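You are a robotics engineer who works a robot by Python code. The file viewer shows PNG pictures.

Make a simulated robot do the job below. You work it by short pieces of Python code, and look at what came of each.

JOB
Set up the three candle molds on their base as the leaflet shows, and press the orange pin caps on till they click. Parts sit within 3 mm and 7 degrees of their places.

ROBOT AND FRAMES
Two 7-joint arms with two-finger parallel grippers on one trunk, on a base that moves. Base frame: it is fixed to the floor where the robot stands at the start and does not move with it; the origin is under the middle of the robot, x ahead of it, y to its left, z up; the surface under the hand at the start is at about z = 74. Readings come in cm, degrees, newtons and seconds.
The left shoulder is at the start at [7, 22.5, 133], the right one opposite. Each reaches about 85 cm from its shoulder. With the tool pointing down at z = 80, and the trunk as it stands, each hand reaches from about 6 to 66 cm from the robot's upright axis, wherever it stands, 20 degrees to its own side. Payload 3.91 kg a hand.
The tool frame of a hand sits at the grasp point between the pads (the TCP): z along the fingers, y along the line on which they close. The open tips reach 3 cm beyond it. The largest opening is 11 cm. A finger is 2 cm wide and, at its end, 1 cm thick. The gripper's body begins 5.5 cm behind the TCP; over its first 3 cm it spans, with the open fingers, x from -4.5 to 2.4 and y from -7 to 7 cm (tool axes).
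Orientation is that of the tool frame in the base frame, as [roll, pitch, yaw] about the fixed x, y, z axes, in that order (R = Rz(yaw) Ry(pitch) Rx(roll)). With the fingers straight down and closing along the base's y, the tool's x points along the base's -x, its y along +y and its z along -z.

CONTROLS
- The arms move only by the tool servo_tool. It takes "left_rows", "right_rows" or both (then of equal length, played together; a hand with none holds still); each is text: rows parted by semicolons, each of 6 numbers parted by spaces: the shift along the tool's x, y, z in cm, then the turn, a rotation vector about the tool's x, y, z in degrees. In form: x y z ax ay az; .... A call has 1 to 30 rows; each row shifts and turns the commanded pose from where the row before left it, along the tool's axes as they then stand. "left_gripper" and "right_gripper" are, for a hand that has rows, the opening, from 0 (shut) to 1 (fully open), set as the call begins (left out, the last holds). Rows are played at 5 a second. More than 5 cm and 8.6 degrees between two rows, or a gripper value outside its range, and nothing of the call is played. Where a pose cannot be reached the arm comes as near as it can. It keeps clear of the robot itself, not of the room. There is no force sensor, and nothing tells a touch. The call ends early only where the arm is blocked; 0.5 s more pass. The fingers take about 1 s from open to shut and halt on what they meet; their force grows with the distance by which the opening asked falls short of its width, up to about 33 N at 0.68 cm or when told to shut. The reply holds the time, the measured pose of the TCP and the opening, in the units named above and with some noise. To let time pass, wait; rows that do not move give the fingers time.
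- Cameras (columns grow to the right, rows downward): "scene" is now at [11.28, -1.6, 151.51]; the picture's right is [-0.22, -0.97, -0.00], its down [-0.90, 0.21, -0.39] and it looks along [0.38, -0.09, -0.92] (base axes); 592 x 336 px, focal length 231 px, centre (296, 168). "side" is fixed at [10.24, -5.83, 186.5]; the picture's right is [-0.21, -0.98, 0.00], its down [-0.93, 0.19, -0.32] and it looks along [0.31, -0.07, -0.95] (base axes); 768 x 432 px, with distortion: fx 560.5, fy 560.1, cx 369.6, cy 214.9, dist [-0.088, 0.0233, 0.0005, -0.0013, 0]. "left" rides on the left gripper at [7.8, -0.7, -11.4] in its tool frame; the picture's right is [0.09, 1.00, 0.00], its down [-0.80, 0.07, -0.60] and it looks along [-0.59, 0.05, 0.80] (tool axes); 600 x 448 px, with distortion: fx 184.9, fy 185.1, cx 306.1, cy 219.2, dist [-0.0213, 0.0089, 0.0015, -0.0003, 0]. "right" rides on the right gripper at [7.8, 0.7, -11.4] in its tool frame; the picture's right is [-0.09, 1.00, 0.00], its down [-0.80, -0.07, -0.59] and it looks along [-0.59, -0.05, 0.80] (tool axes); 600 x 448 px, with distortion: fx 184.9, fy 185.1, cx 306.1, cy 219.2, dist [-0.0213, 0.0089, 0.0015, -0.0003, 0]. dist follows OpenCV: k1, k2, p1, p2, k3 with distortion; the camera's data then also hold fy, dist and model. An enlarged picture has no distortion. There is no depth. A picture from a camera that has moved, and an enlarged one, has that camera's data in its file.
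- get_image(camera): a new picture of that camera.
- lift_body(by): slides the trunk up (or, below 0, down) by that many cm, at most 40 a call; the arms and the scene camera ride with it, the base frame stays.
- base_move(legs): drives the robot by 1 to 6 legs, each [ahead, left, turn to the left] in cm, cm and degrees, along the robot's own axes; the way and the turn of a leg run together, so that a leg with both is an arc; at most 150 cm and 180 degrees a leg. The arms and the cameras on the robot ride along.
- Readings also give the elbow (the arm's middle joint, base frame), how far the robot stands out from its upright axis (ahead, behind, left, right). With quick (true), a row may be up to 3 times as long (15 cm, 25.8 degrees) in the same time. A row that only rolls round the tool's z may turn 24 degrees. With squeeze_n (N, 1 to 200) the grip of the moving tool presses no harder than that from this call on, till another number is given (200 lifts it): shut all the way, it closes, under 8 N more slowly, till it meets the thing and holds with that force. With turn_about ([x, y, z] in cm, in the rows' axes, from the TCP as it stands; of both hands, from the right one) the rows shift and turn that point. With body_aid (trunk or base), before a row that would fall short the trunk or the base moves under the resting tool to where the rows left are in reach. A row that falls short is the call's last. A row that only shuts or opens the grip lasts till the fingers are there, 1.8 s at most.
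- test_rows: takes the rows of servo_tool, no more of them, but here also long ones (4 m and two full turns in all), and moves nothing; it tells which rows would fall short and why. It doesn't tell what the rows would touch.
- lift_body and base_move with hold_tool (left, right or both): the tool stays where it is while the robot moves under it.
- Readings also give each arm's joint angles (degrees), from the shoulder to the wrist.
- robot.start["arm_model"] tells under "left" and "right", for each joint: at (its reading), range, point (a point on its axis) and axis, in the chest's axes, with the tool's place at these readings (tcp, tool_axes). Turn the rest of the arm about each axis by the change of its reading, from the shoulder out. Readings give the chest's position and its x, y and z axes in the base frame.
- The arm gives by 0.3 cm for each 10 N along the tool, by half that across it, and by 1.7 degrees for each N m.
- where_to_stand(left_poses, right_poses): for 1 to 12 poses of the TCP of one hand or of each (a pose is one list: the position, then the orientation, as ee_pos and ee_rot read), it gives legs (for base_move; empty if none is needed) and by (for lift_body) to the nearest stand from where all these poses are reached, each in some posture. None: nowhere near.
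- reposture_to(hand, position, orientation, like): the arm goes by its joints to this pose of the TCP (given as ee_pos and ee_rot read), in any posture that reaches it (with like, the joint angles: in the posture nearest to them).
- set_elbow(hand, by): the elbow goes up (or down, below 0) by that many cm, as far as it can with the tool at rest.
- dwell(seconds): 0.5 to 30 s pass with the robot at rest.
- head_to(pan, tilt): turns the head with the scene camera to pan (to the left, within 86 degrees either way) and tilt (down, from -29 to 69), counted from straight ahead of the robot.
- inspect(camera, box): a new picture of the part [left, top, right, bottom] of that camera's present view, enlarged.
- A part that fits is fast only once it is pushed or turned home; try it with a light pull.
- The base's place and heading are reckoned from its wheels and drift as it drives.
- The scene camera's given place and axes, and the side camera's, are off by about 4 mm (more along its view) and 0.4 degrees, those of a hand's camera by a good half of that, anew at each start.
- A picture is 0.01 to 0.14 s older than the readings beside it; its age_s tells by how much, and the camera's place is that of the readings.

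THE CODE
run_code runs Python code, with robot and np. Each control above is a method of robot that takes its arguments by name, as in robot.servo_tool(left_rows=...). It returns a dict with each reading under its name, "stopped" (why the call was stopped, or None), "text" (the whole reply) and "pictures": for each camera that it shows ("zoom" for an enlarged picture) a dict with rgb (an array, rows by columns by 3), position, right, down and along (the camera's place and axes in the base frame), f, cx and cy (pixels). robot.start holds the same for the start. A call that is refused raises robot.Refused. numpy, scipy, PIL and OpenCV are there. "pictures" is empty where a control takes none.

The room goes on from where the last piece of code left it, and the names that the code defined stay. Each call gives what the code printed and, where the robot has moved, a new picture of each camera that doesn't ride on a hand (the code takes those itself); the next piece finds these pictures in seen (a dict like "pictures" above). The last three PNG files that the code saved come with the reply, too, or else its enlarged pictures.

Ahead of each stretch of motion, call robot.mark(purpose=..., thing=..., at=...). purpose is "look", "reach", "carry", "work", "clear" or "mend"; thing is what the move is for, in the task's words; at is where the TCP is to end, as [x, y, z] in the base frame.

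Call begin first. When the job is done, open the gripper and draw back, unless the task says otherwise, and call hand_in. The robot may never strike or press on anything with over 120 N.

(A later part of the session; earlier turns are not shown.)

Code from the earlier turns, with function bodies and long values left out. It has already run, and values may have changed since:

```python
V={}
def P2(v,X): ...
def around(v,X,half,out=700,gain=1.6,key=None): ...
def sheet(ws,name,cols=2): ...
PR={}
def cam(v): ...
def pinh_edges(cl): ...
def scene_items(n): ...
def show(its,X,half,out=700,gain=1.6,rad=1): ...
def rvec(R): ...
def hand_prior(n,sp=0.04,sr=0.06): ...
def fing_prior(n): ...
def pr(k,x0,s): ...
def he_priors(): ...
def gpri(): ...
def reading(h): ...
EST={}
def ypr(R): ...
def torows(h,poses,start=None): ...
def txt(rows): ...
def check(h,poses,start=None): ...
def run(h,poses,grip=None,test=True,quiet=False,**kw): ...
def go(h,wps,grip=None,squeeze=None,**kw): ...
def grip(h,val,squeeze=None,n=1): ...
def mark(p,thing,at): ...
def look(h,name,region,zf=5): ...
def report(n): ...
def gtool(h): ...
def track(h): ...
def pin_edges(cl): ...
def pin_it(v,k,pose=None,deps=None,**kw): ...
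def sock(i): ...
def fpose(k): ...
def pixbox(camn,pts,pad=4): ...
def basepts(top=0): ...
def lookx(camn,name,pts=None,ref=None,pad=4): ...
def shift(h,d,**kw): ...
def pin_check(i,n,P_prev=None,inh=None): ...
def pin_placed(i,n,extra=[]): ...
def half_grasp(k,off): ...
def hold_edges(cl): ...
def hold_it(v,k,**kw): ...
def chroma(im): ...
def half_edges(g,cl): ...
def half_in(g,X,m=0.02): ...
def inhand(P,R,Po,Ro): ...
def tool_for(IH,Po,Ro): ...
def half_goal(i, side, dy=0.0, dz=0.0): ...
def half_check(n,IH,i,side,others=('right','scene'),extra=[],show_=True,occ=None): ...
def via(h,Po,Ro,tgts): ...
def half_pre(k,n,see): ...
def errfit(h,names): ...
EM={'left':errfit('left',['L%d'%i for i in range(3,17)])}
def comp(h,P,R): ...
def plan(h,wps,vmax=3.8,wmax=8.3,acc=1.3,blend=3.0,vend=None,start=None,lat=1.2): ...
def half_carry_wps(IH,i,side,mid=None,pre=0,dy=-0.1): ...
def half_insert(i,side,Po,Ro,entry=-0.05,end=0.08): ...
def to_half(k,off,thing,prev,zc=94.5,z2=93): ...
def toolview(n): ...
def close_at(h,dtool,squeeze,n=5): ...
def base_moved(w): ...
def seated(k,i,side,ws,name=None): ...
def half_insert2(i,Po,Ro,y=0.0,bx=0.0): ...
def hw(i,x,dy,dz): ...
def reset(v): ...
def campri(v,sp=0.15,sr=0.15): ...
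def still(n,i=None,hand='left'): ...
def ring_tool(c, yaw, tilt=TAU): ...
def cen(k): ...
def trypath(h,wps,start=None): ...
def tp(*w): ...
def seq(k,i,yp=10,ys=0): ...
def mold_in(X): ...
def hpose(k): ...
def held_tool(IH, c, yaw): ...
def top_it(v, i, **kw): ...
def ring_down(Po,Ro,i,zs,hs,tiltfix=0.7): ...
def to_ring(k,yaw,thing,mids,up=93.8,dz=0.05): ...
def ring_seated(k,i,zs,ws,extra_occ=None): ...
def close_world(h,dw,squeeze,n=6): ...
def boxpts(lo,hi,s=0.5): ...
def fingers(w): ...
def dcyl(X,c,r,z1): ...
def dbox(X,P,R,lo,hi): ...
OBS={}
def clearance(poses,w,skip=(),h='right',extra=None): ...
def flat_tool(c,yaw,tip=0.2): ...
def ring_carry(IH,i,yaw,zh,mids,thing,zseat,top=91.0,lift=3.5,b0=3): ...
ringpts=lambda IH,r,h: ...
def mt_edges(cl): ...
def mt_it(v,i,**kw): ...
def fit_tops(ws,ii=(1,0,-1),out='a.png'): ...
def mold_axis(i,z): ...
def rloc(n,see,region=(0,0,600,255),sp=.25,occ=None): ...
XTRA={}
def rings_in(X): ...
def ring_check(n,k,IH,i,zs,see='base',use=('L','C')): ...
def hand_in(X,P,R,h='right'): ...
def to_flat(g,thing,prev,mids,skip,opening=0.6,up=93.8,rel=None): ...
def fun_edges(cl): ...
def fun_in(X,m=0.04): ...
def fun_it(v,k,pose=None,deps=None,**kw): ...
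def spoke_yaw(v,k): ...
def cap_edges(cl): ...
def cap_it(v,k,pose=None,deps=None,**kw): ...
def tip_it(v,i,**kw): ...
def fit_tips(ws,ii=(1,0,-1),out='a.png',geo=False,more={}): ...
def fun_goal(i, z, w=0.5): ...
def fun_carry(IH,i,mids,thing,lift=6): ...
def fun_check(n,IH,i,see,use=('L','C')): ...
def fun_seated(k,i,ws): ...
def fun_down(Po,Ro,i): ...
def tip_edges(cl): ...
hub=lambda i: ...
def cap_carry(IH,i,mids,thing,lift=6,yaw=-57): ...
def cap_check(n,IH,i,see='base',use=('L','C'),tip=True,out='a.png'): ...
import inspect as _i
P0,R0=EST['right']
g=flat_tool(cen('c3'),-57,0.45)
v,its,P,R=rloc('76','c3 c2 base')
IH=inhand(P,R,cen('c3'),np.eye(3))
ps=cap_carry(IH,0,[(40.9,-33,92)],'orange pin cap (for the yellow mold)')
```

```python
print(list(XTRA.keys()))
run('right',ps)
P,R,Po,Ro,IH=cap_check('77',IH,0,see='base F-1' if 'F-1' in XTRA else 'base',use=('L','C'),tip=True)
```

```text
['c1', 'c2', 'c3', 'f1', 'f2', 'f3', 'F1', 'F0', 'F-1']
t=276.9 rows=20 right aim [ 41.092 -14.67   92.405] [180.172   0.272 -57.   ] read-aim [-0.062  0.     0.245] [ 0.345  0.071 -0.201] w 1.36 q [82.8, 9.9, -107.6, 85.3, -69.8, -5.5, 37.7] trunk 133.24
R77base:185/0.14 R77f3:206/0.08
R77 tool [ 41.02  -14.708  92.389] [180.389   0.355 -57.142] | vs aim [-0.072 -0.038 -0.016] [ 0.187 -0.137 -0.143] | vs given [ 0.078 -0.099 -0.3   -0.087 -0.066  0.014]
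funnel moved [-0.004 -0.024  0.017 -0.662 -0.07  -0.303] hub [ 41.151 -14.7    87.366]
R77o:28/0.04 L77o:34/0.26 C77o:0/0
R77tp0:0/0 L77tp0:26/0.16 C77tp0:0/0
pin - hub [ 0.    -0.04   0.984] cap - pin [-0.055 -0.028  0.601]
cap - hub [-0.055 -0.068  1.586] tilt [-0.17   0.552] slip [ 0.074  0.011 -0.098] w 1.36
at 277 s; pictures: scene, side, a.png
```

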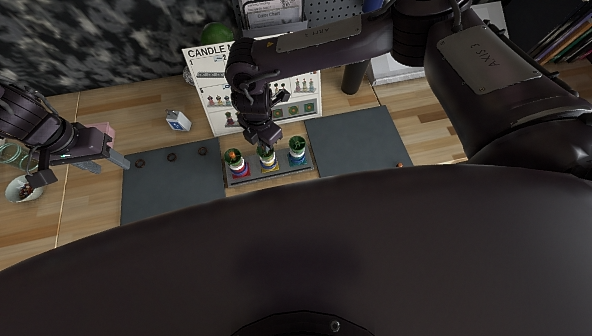

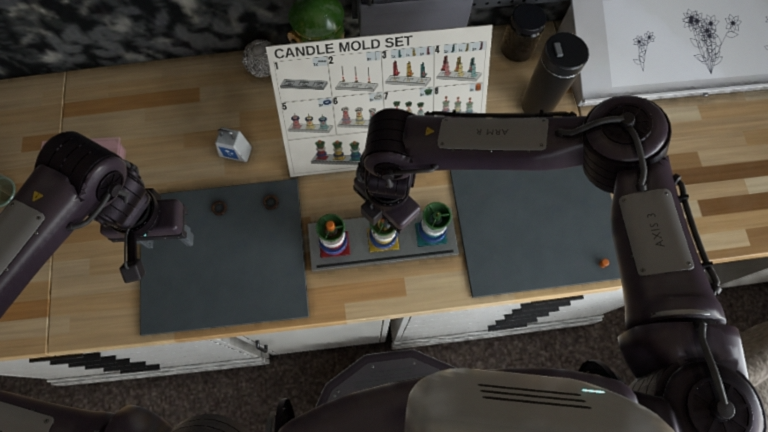

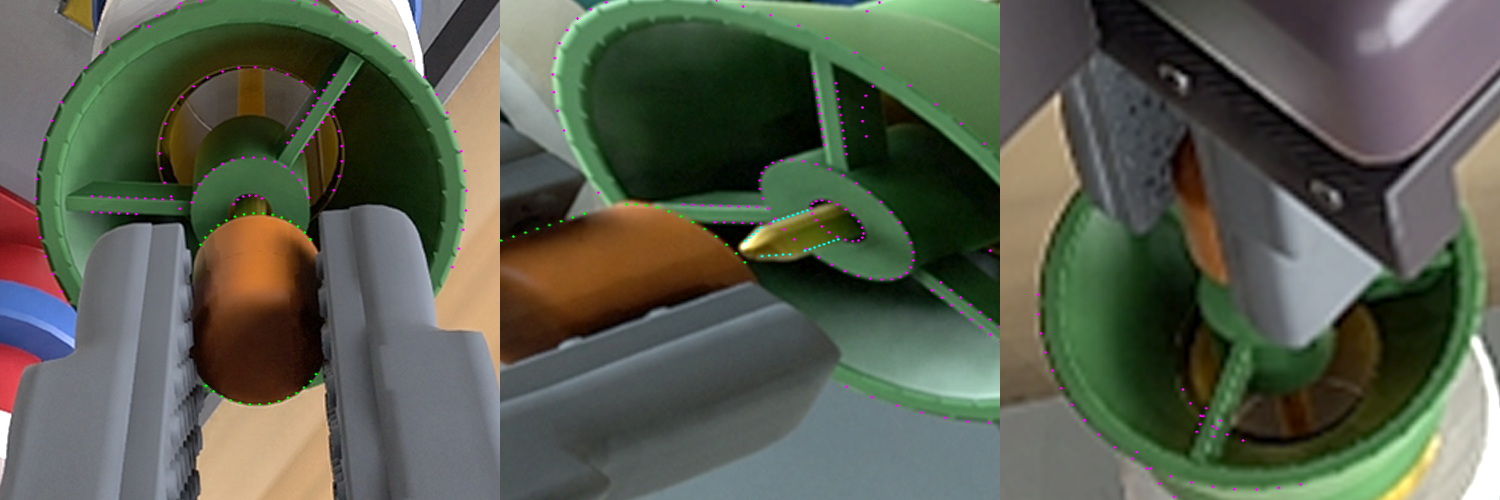

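```python
t=(PR['tp0'][:2]+hub(0)[:2])/2;zh=hub(0)[2]
mark('work','orange pin cap (yellow mold)',[t[0],t[1],zh+3.47])
run('right',via('right',Po,Ro,[(np.r_[t,zh+z],Ro) for z in (1.3,1.05,0.8,0.55,0.33)]))
P,R,Po,Ro,IH=cap_check('78',IH,0,see='base F-1',use=('L','C'),tip=False)
LOG=[(EST['right'][0][2],P[2],(Po-hub(0))[2])];print(LOG)
```

```text
t=278.2 rows=5 right aim [ 41.147 -14.623  91.149] [180.172   0.272 -57.   ] read-aim [-0.097 -0.087  0.131] [ 0.261  0.016 -0.201] w 1.36 q [81.5, 9.4, -108.4, 83.7, -68.6, -6.2, 36.8] trunk 133.24
R78base:185/0.12 R78f3:199/0.08
R78 tool [ 41.035 -14.723  91.117] [180.355   0.349 -57.171] | vs aim [-0.113 -0.1   -0.032] [ 0.164 -0.112 -0.172] | vs given [ 0.062 -0.054 -0.191 -0.097 -0.066  0.032]
funnel moved [-0.    -0.018  0.006 -0.398  0.025  0.248] hub [ 41.152 -14.699  87.372]
R78o:29/0.06 L78o:33/0.15 C78o:0/0
cap - hub [-0.046 -0.074  0.296] tilt [-0.087  0.048] slip [-0.01  -0.003  0.013] w 1.36
[(np.float64(91.14909285997969), np.float64(91.11735855551295), np.float64(0.29572054358973787))]
at 278 s; pictures: scene, side, a.png
```

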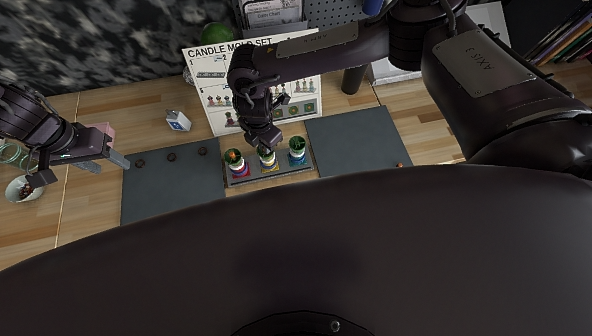

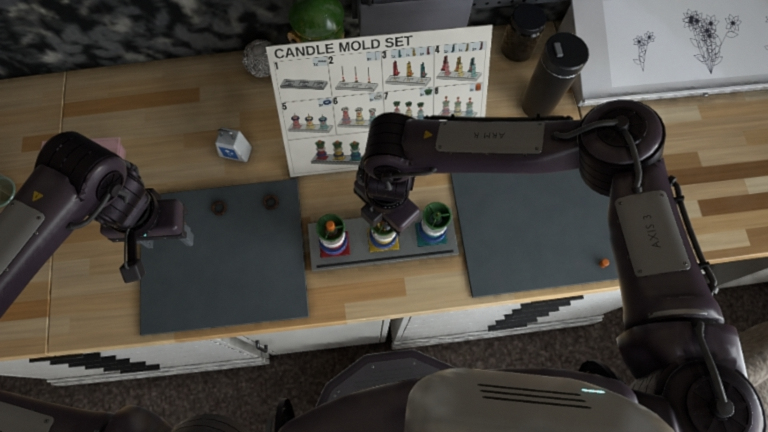

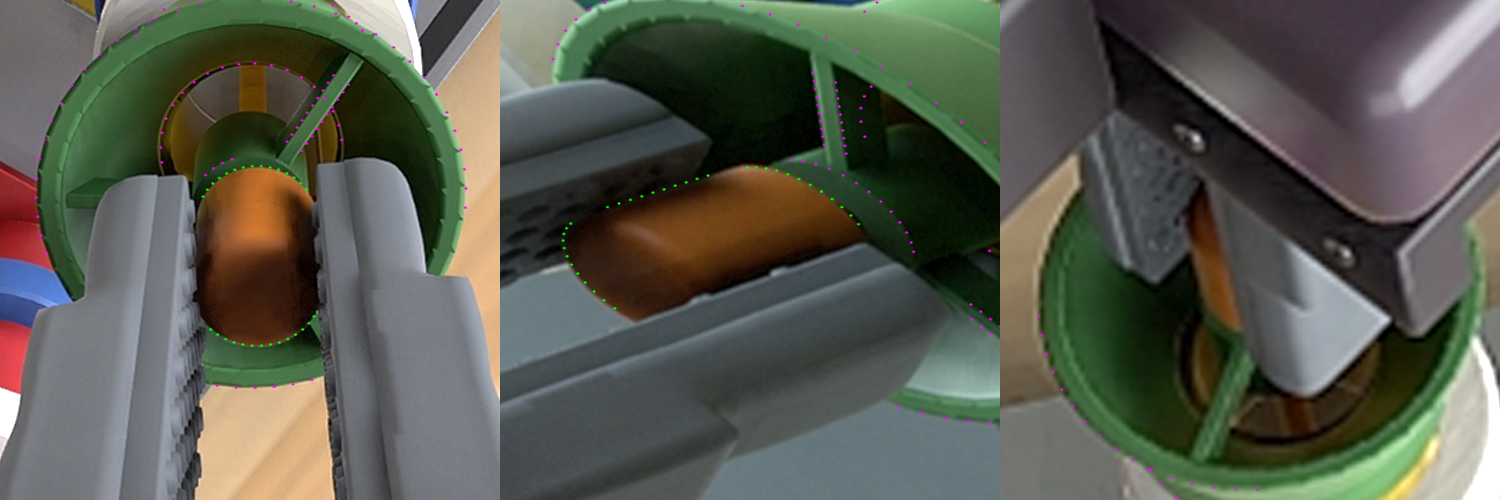

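```python
def step(n,d,i,see,use=('L','C')):
    global P,R,Po,Ro,IH
    P0,R0=EST['right'];d=np.atleast_2d(d)
    run('right',[(P0+x,R0) for x in d],quiet=True)
    P,R,Po,Ro,IH=cap_check(n,IH,i,see=see,use=use,tip=False)
    LOG.append((EST['right'][0][2],P[2],(Po-hub(i))[2]));L=np.array(LOG);print('aim, tool, gap, lag');print(np.c_[L,L[:,1]-L[:,0]])
step('79',[0.02,0.02,-0.16],0,'base F-1')
```

```text
R79base:184/0.12 R79f3:199/0.08
R79 tool [ 41.14  -14.734  90.971] [180.374   0.355 -57.189] | vs aim [-0.027 -0.132 -0.018] [ 0.18  -0.125 -0.19 ] | vs given [ 0.102 -0.021 -0.156 -0.068 -0.076 -0.023]
funnel moved [-0.003  0.002  0.001  0.026  0.058 -0.006] hub [ 41.152 -14.698  87.373]
R79o:29/0.04 L79o:33/0.15 C79o:0/0
cap - hub [ 0.047 -0.085  0.151] tilt [0.132 0.318] slip [-0.008  0.011 -0.003] w 1.36
Traceback (most recent call last):
  File "code124", line 7, in <module>
    step('79',[0.02,0.02,-0.16],0,'base F-1')
    ~~~~^^^^^^^^^^^^^^^^^^^^^^^^^^^^^^^^^^^^^
  File "code124", line 6, in step
    LOG.append((EST['right'][0][2],P[2],(Po-hub(i))[2]));L=np.array(LOG);print('aim, tool, gap, lag');print(np.c_[L,L[:,1]-L[:,0]])
                                                           ~~~~~~~~^^^^^
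ValueError: setting an array element with a sequence. The requested array has an inhomogeneous shape after 1 dimensions. The detected shape was (3,) + inhomogeneous part.
at 279 s; pictures: scene, side, a.png
```

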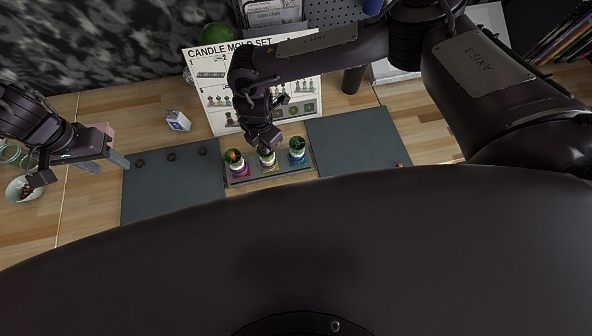

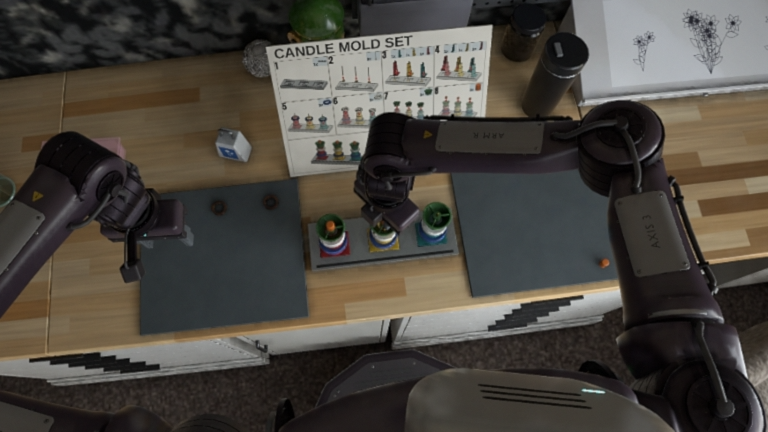

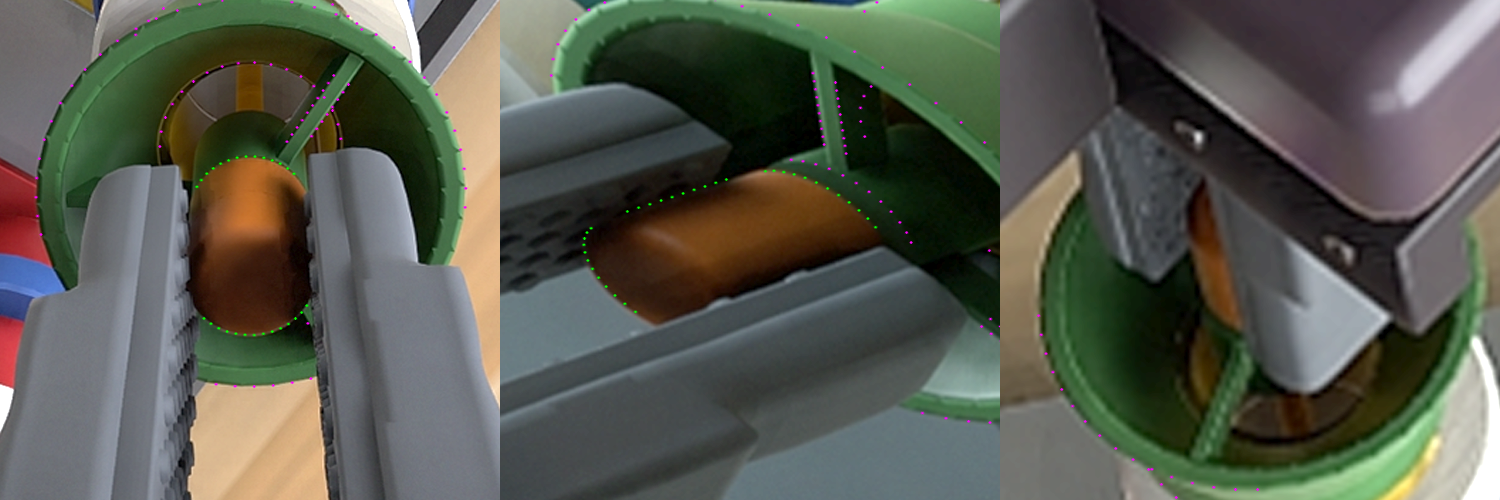

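```python
ZL=[x for x in LOG if isinstance(x,tuple) and len(x)==3 and np.isscalar(x[0]) and not isinstance(x[1],(str,dict))];LOG=[]
print(ZL)
def step(n,d,i,see,use=('L','C')):
    global P,R,Po,Ro,IH
    P0,R0=EST['right'];d=np.atleast_2d(d)
    run('right',[(P0+x,R0) for x in d],quiet=True)
    P,R,Po,Ro,IH=cap_check(n,IH,i,see=see,use=use,tip=False)
    ZL.append((EST['right'][0][2],P[2],(Po-hub(i))[2]));L_=np.array(ZL);print('aim, tool, gap, lag');print(np.c_[L_,L_[:,1]-L_[:,0]])
ZL=[(91.149,91.117,0.296),(90.989,90.971,0.151)]
step('80',[-0.03,0.04,-0.18],0,'base F-1')
```

```text
[(np.float64(91.14909285997969), np.float64(91.11735855551295), np.float64(0.29572054358973787)), (np.float64(90.98909285997969), np.float64(90.97090846419411), np.float64(0.15084986582461113))]
R80base:184/0.11 R80f3:192/0.08
R80 tool [ 41.117 -14.697  90.875] [180.401   0.337 -57.16 ] | vs aim [-0.021 -0.134  0.065] [ 0.18  -0.157 -0.161] | vs given [ 0.089 -0.017 -0.164 -0.103 -0.078 -0.046]
funnel moved [-0.002 -0.008 -0.001 -0.094  0.025  0.025] hub [ 41.151 -14.702  87.373]
R80o:28/0.03 L80o:34/0.18 C80o:0/0
cap - hub [ 0.027 -0.046  0.053] tilt [-0.151  0.222] slip [0.002 0.001 0.002] w 1.36
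aim, tool, gap, lag
[[91.149 91.117  0.296 -0.032]
 [90.989 90.971  0.151 -0.018]
 [90.809 90.875  0.053  0.065]]
at 279 s; pictures: scene, side, a.png
```

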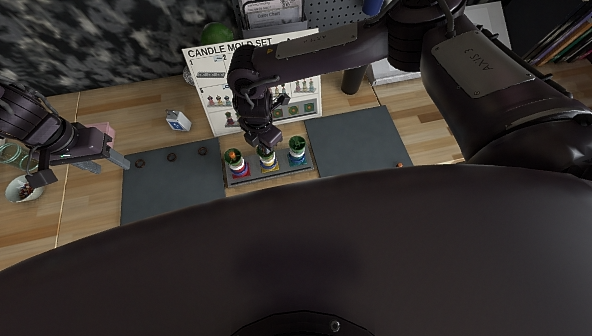

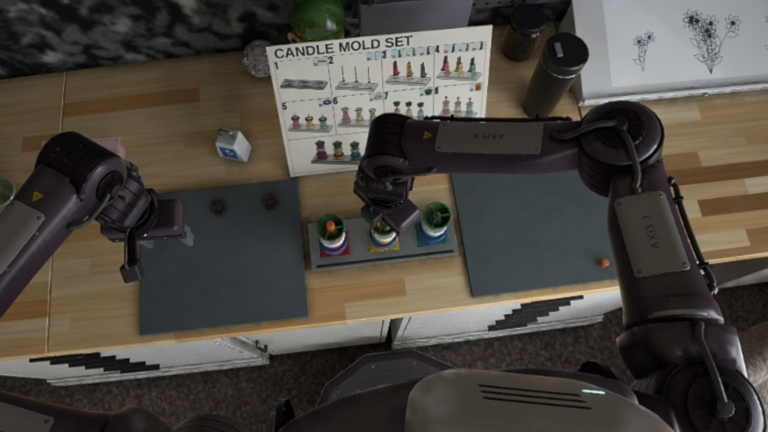

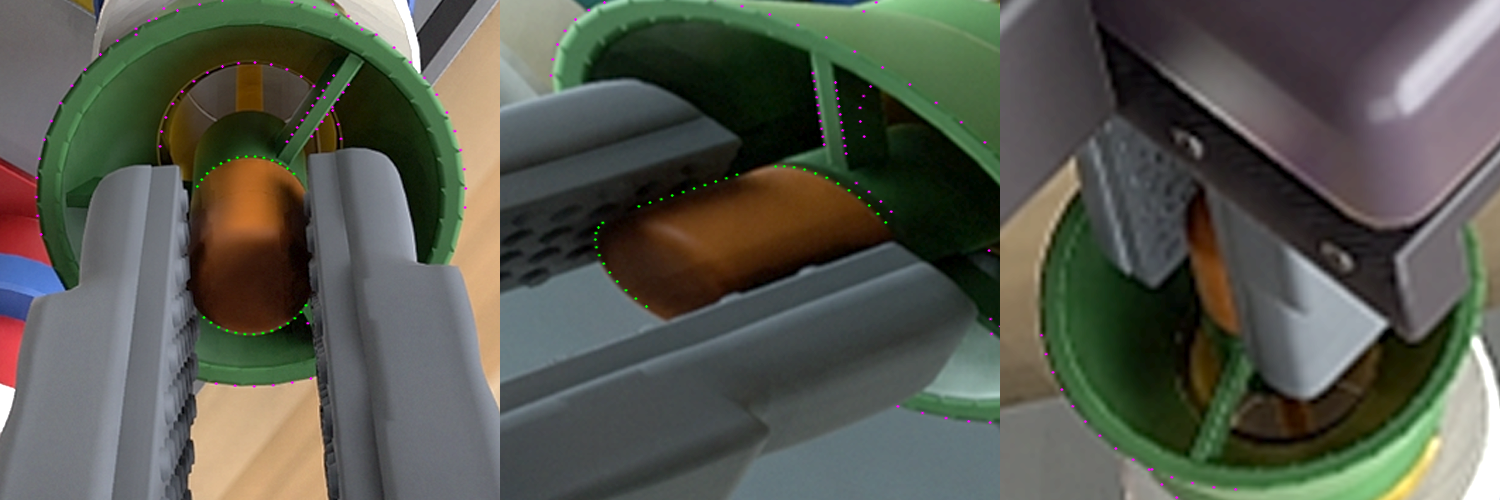

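```python
step('81',[[-0.01,0,-0.3],[-0.02,-.01,-0.6],[-0.03,-.02,-0.82],[-0.03,-.02,-0.82]],0,'base F-1')
```

```text
R81base:183/0.12 R81f3:192/0.09
R81 tool [ 41.162 -14.6    90.851] [180.589   0.269 -57.131] | vs aim [ 0.055 -0.018  0.862] [ 0.224 -0.352 -0.133] | vs given [ 0.04  -0.062 -0.308 -0.134 -0.119 -0.071]
funnel moved [ 0.011 -0.003 -0.006 -0.299  0.179 -0.209] hub [ 41.17  -14.691  87.366]
R81o:28/0.03 L81o:27/0.07 C81o:0/0
cap - hub [0.057 0.034 0.03 ] tilt [-0.38  -0.094] slip [0.002 0.011 0.006] w 1.36
aim, tool, gap, lag
[[91.149 91.117  0.296 -0.032]
 [90.989 90.971  0.151 -0.018]
 [90.809 90.875  0.053  0.065]
 [89.989 90.851  0.03   0.862]]
at 280 s; pictures: scene, side, a.png
```

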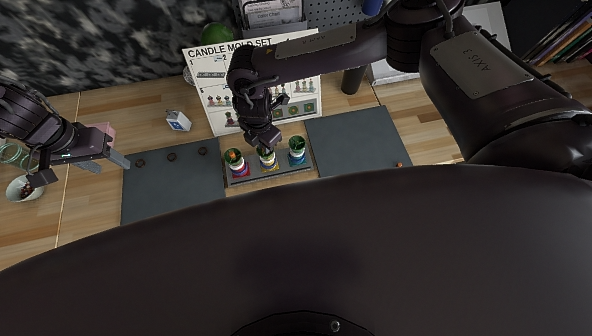

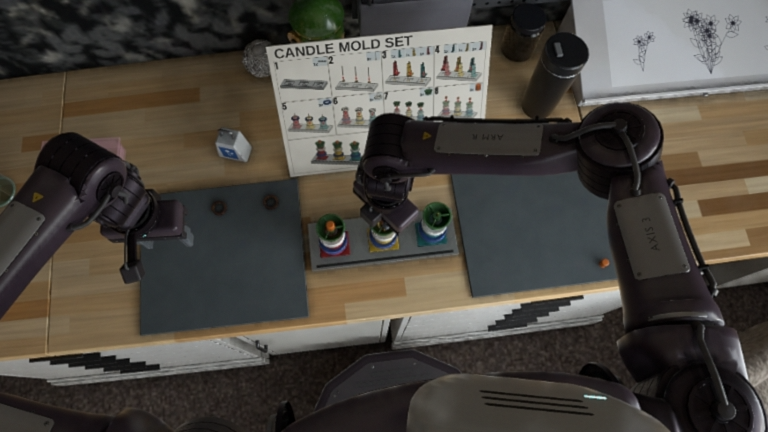

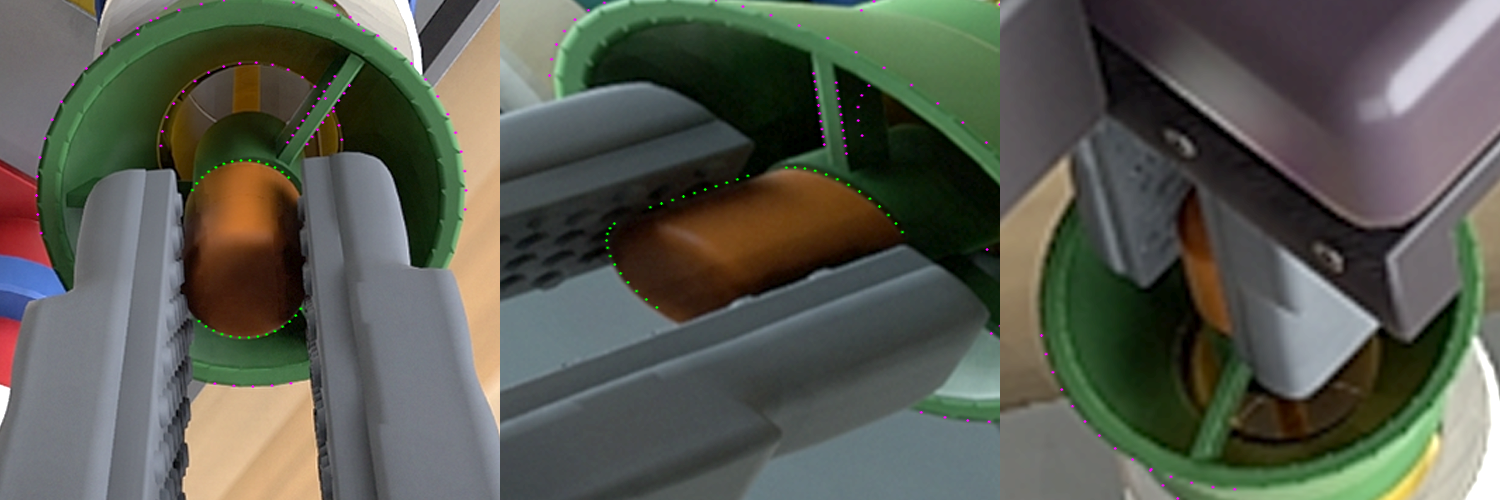

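```python
ws=[]
for n,i in (('R71',1),('R72',1),('R73',1),('R79',0),('R80',0),('R81',0)):
    v=dict(V[n]);v['C'],v['R']=cam(v)
    w=around(v,hub(i)+[0,0,-3.2],0.7,500,3.2);ws.append(w)
sheet(ws,'a.png',3)
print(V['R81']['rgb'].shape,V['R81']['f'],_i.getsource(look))
ws=[]
for n in ('L26','L25','L30','L3','L4','L5'):
    v=dict(V[n]);v['C'],v['R']=cam(v)
    ws.append(around(v,sock(0)+[0,0,9.5] if n not in('L3','L4','L5') else np.r_[PR['p1'],82],2.5,500,2))
sheet(ws,'b.png',3)
```

```text
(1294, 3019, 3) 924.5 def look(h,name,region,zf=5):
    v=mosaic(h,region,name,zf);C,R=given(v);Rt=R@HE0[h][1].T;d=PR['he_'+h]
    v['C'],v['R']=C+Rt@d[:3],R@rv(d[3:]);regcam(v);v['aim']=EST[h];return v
at 280 s; pictures: a.png, b.png
```

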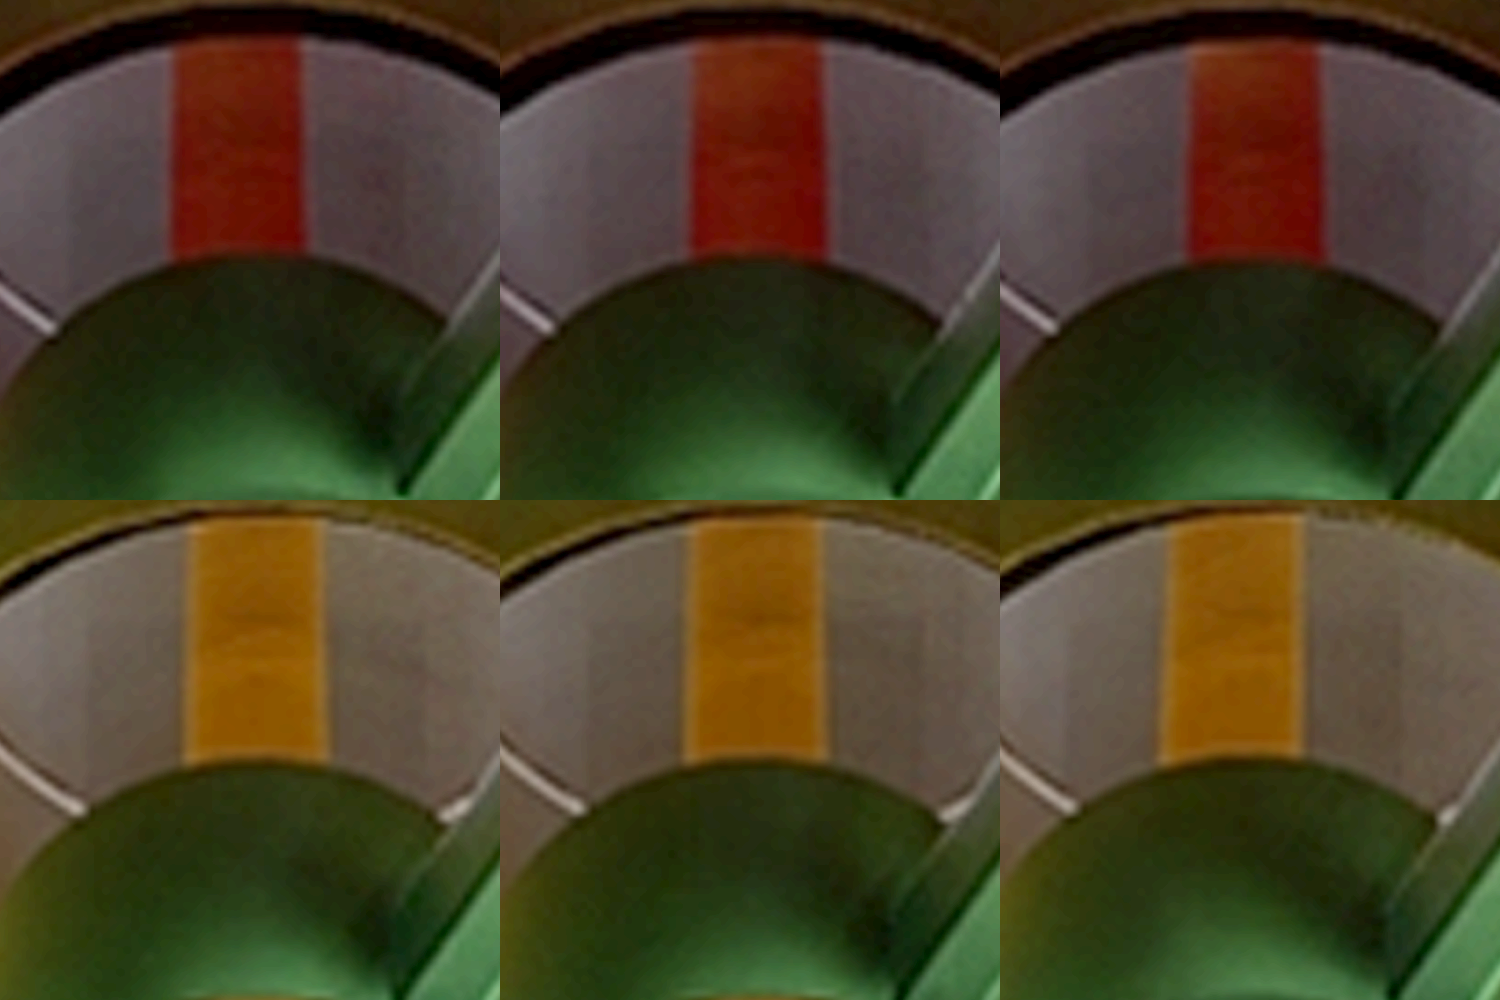

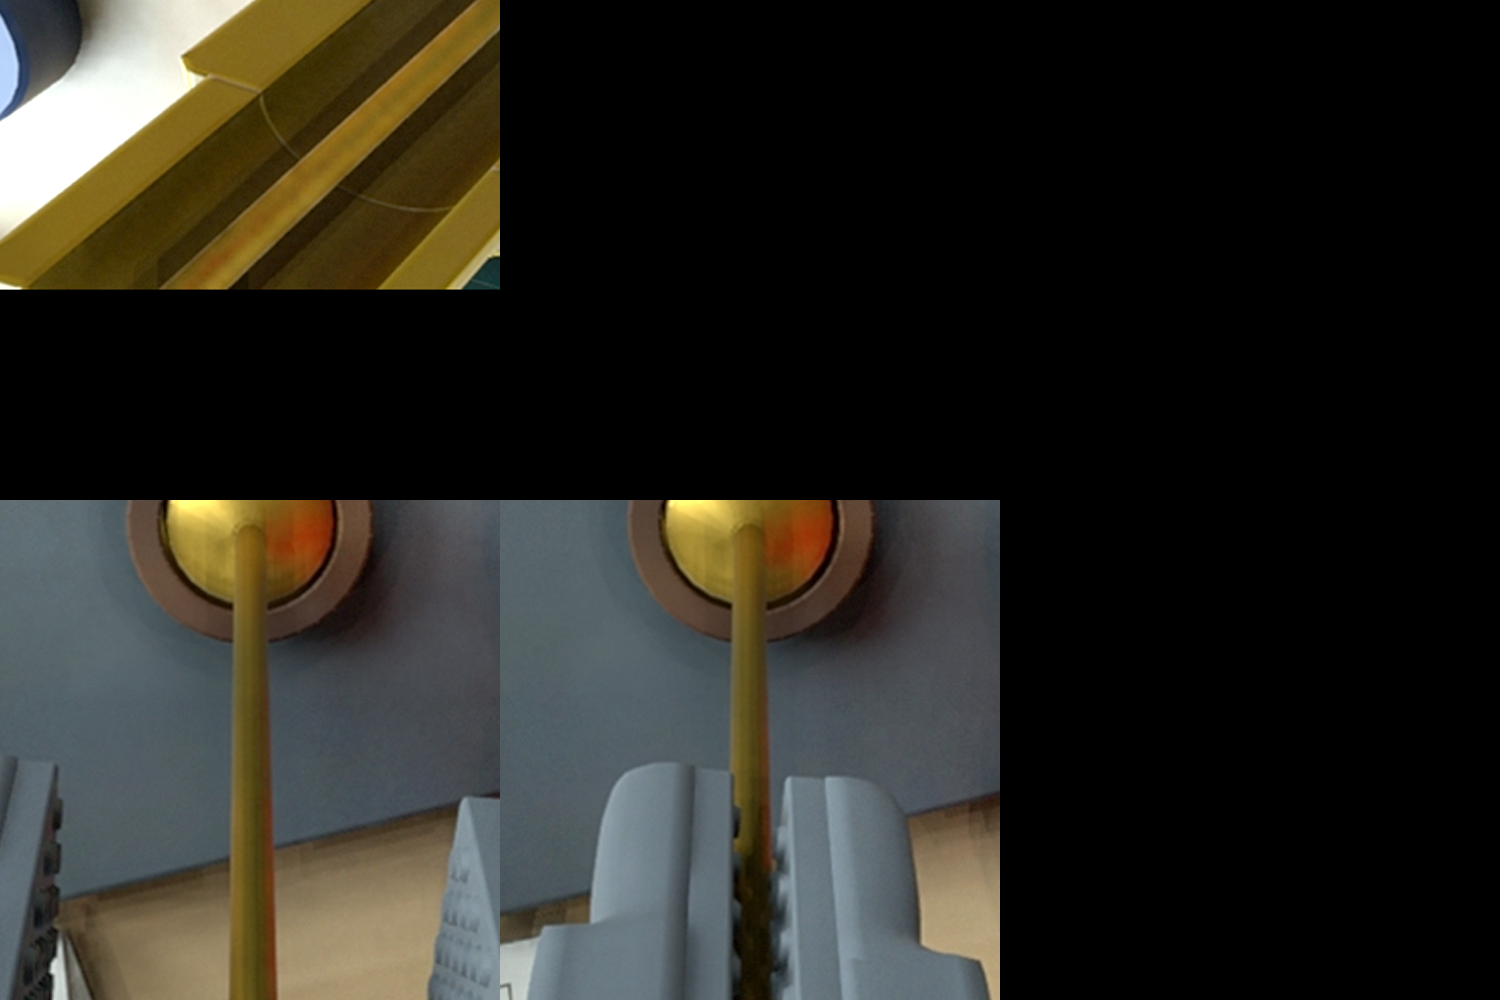

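```python
def rod(n,i,H=None):
    v=dict(V[n]);v['C'],v['R']=cam(v);H=np.r_[sock(i)[:2],87.35] if H is None else H
    u=np.cross(H-v['C'],[0,0,1.]);u/=np.linalg.norm(u)
    if u@[-.84,-.54,0]<0:u=-u
    s=np.arange(-.45,.4501,.005);out=[]
    from scipy.ndimage import map_coordinates as mc, gaussian_filter1d as gf1
    prof=0
    for dz in np.linspace(-3.9,-3.35,12):
        px=P2(v,H+[0,0,dz]+s[:,None]*u);c=np.stack([mc(v['rgb'][...,k].astype(float),[px[:,1],px[:,0]],order=1) for k in range(3)],1)
        prof=prof+(np.abs(c[:,0]-c[:,2])+np.abs(c[:,1]-c[:,2]))
    d=gf1(prof,3,order=1);a=np.argmax(d[:len(s)//2]);b=len(s)//2+np.argmin(d[len(s)//2:])
    f=lambda j:s[j]+.005*.5*(d[j-1]-d[j+1])/(d[j-1]-2*d[j]+d[j+1])
    # cap: lateral place from the tool's measured place
    C=v['C'];return (f(a)+f(b))/2,f(b)-f(a),u
CAPXY={'R67':(42.125,-4.928),'R68':(42.061,-4.814),'R69':(41.952,-4.828),'R70':(42.018,-4.817),'R71':(42.043,-4.782),'R72':(42.031,-4.879),'R73':(42.042,-4.862),'R74':(42.129,-4.764),'R75':(42.017,-4.882),
       'R77':(41.096,-14.768),'R78':(41.106,-14.773),'R79':(41.199,-14.783),'R80':(41.178,-14.748),'R81':(41.227,-14.657)}
for n,c in CAPXY.items():
    i=1 if int(n[1:])<76 else 0;x,w,u=rod(n,i);print(n,'rod %.3f width %.3f cap %.3f'%(x,w,(np.array(c)-sock(i)[:2])@u[:2]),u.round(2))
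```

```text
R67 rod 0.050 width 0.389 cap 0.007 [-0.88 -0.48  0.  ]
R68 rod 0.049 width 0.386 cap 0.008 [-0.88 -0.48  0.  ]
R69 rod 0.057 width 0.384 cap 0.111 [-0.88 -0.47  0.  ]
R70 rod 0.019 width 0.385 cap 0.047 [-0.88 -0.48  0.  ]
R71 rod -0.008 width 0.379 cap 0.008 [-0.88 -0.48  0.  ]
R72 rod 0.054 width 0.391 cap 0.065 [-0.88 -0.48  0.  ]
R73 rod 0.045 width 0.388 cap 0.047 [-0.88 -0.48  0.  ]
R74 rod -0.050 width 0.381 cap -0.076 [-0.87 -0.49  0.  ]
R75 rod 0.089 width 0.388 cap 0.078 [-0.88 -0.47  0.  ]
R77 rod 0.022 width 0.390 cap 0.107 [-0.89 -0.46  0.  ]
R78 rod 0.049 width 0.389 cap 0.100 [-0.89 -0.46  0.  ]
R79 rod 0.019 width 0.388 cap 0.023 [-0.88 -0.47  0.  ]
R80 rod 0.018 width 0.388 cap 0.025 [-0.88 -0.47  0.  ]
R81 rod -0.045 width 0.392 cap -0.062 [-0.88 -0.48  0.  ]
at 280 s; pictures: none, as the robot has not moved
```

```python
def caplat(n,i,ih):
    v=V[n];C,Rc=cam(v);return C,Rc
# the cap's foot as a fixed point in the right camera's frame
C_,Rc_=cam(V['R80']);XC=Rc_.T@(np.r_[CAPXY['R80'],87.426]-C_)
def link(names,i,XC):
    for n in names:
        x,w,u=rod(n,i);C_,Rc_=cam(V[n]);c=C_+Rc_@XC;cl=(c-sock(i))@u
        print(n,'rod %.3f cap %.3f  rod-0.72*cap %.3f  cap z %.3f'%(x,cl,x-.72*cl,c[2]))
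P0,R0=EST['right'];print(P0)
mark('work','orange pin cap (yellow mold): light pull',[41.2,-14.5,91.15])
step('82',[[0.03,0.035,0.4],[0.07,0.08,0.85],[0.09,0.1,1.19]],0,'base F-1')
link(['R77','R78','R79','R80','R81','R82'],0,XC)
```

```text
[ 41.107 -14.583  89.989]
R82base:185/0.11 R82f3:193/0.08
R82 tool [ 41.17  -14.613  91.12 ] [180.399   0.314 -57.161] | vs aim [-0.027 -0.131 -0.059] [ 0.159 -0.168 -0.162] | vs given [ 0.051 -0.076 -0.262 -0.164 -0.072  0.02 ]
funnel moved [ 0.019  0.003  0.01  -0.09   0.038  0.123] hub [ 41.19  -14.683  87.377]
R82o:28/0.05 L82o:30/0.11 C82o:0/0
cap - hub [0.047 0.008 0.307] tilt [-0.141  0.278] slip [ 0.008 -0.01  -0.018] w 1.36
aim, tool, gap, lag
[[91.149 91.117  0.296 -0.032]
 [90.989 90.971  0.151 -0.018]
 [90.809 90.875  0.053  0.065]
 [89.989 90.851  0.03   0.862]
 [91.179 91.12   0.307 -0.059]]
R77 rod 0.022 cap 0.117  rod-0.72*cap -0.062  cap z 88.940
R78 rod 0.049 cap 0.113  rod-0.72*cap -0.032  cap z 87.669
R79 rod 0.019 cap 0.023  rod-0.72*cap 0.002  cap z 87.522
R80 rod 0.018 cap 0.025  rod-0.72*cap -0.000  cap z 87.426
R81 rod -0.045 cap -0.073  rod-0.72*cap 0.008  cap z 87.402
R82 rod -0.035 cap -0.063  rod-0.72*cap 0.010  cap z 87.672
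at 281 s; pictures: scene, side, a.png
```

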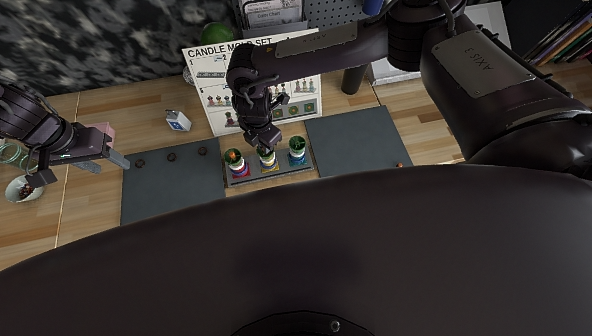

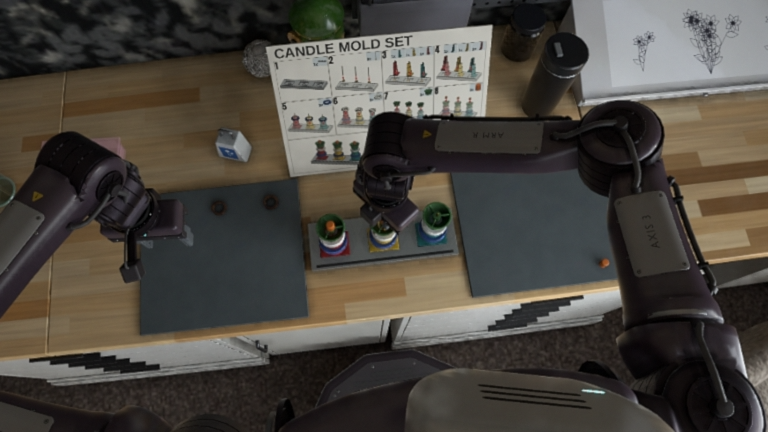

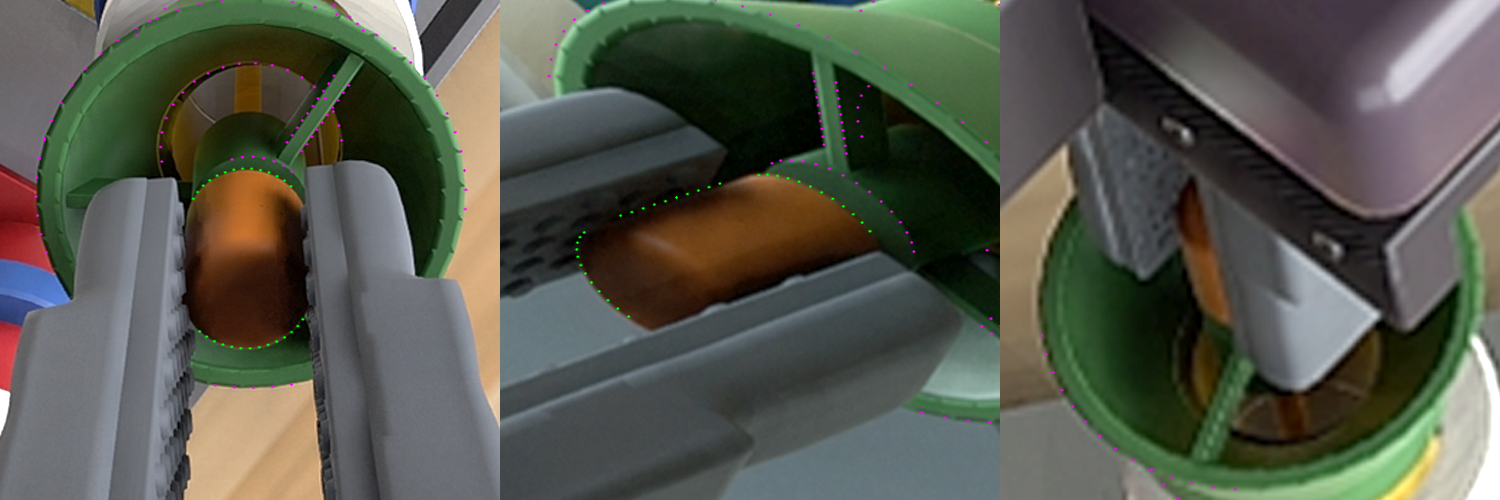

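```python
step('83',[[-0.14,-0.08,0.0]],0,'base F-1')
link(['R77','R78','R79','R80','R81','R82','R83'],0,XC)
```

```text
R83base:184/0.11 R83f3:198/0.09
R83 tool [ 41.044 -14.617  91.173] [180.505   0.25  -57.108] | vs aim [-0.013 -0.054 -0.006] [ 0.163 -0.291 -0.109] | vs given [ 0.131  0.046 -0.282 -0.067 -0.105 -0.038]
funnel moved [-0.008  0.001  0.001 -0.03  -0.03  -0.045] hub [ 41.181 -14.681  87.378]
R83o:29/0.03 L83o:31/0.13 C83o:0/0
cap - hub [-0.06   0.002  0.356] tilt [-0.222 -0.241] slip [ 0.002 -0.002  0.003] w 1.36
aim, tool, gap, lag
[[91.149 91.117  0.296 -0.032]
 [90.989 90.971  0.151 -0.018]
 [90.809 90.875  0.053  0.065]
 [89.989 90.851  0.03   0.862]
 [91.179 91.12   0.307 -0.059]
 [91.179 91.173  0.356 -0.006]]
R77 rod 0.022 cap 0.117  rod-0.72*cap -0.062  cap z 88.940
R78 rod 0.049 cap 0.113  rod-0.72*cap -0.032  cap z 87.669
R79 rod 0.019 cap 0.023  rod-0.72*cap 0.002  cap z 87.522
R80 rod 0.018 cap 0.025  rod-0.72*cap -0.000  cap z 87.426
R81 rod -0.045 cap -0.073  rod-0.72*cap 0.008  cap z 87.402
R82 rod -0.035 cap -0.063  rod-0.72*cap 0.010  cap z 87.672
R83 rod 0.034 cap 0.045  rod-0.72*cap 0.002  cap z 87.725
at 282 s; pictures: scene, side, a.png
```

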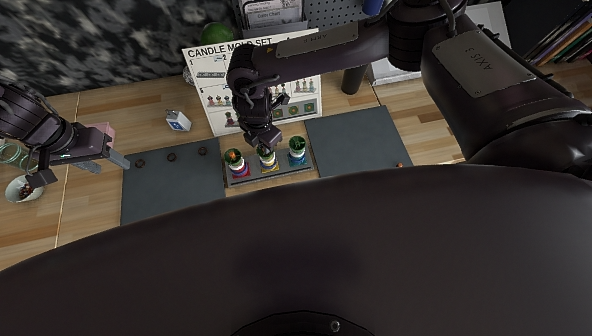

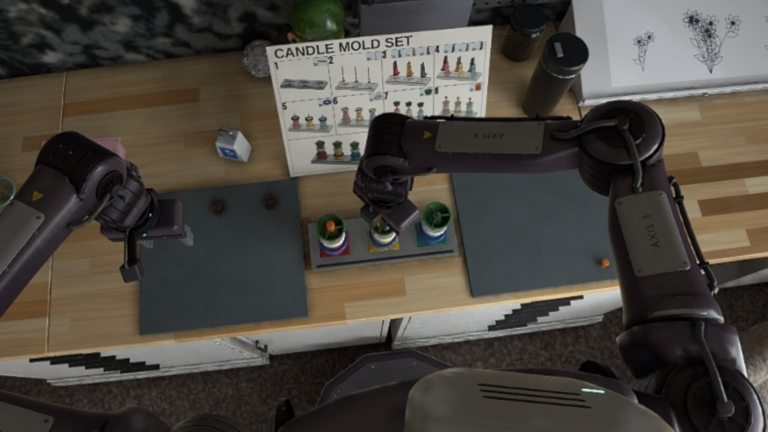

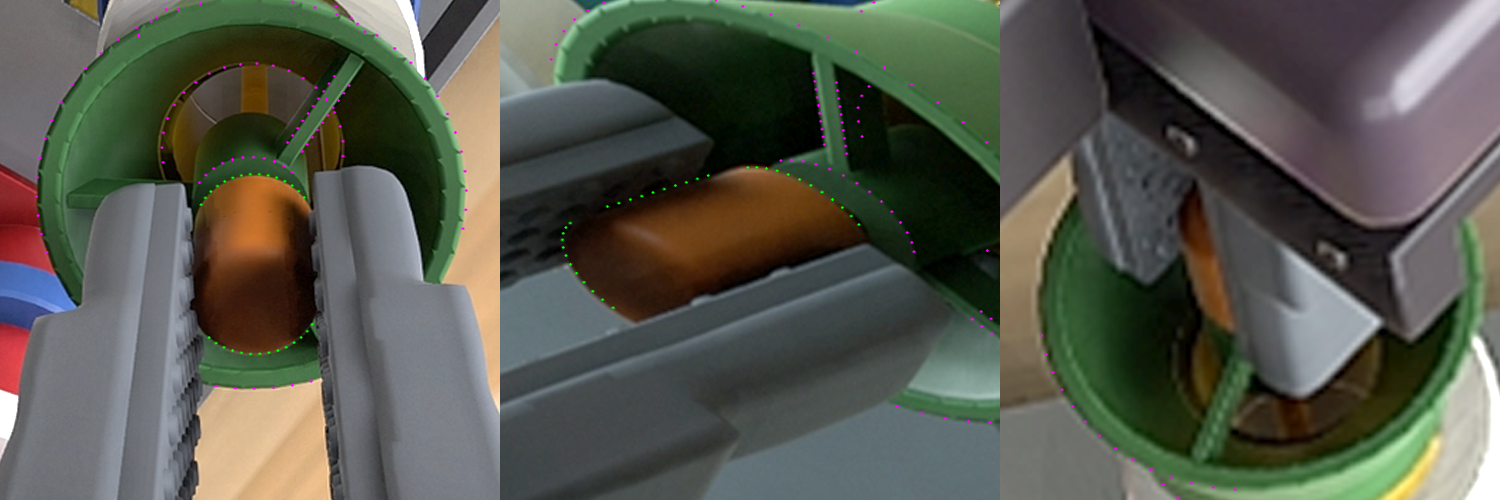

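```python
step('84',[[-0.04,-0.05,-0.17]],0,'base F-1')
link(['R77','R78','R79','R80','R81','R82','R83','R84'],0,XC)
```

```text
R84base:182/0.12 R84f3:199/0.09
R84 tool [ 41.031 -14.679  91.02 ] [180.519   0.274 -57.149] | vs aim [ 0.014 -0.066  0.011] [ 0.19  -0.29  -0.151] | vs given [ 0.048  0.022 -0.147 -0.074 -0.063  0.01 ]
funnel moved [-0.018 -0.004 -0.003  0.178 -0.177  0.053] hub [ 41.155 -14.693  87.375]
R84o:29/0.05 L84o:33/0.12 C84o:0/0
cap - hub [-0.042 -0.047  0.204] tilt [-0.346 -0.294] slip [ 0.003 -0.004  0.001] w 1.36
aim, tool, gap, lag
[[91.149 91.117  0.296 -0.032]
 [90.989 90.971  0.151 -0.018]
 [90.809 90.875  0.053  0.065]
 [89.989 90.851  0.03   0.862]
 [91.179 91.12   0.307 -0.059]
 [91.179 91.173  0.356 -0.006]
 [91.009 91.02   0.204  0.011]]
R77 rod 0.022 cap 0.117  rod-0.72*cap -0.062  cap z 88.940
R78 rod 0.049 cap 0.113  rod-0.72*cap -0.032  cap z 87.669
R79 rod 0.019 cap 0.023  rod-0.72*cap 0.002  cap z 87.522
R80 rod 0.018 cap 0.025  rod-0.72*cap -0.000  cap z 87.426
R81 rod -0.045 cap -0.073  rod-0.72*cap 0.008  cap z 87.402
R82 rod -0.035 cap -0.063  rod-0.72*cap 0.010  cap z 87.672
R83 rod 0.034 cap 0.045  rod-0.72*cap 0.002  cap z 87.725
R84 rod 0.069 cap 0.086  rod-0.72*cap 0.008  cap z 87.572
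at 282 s; pictures: scene, side, a.png
```

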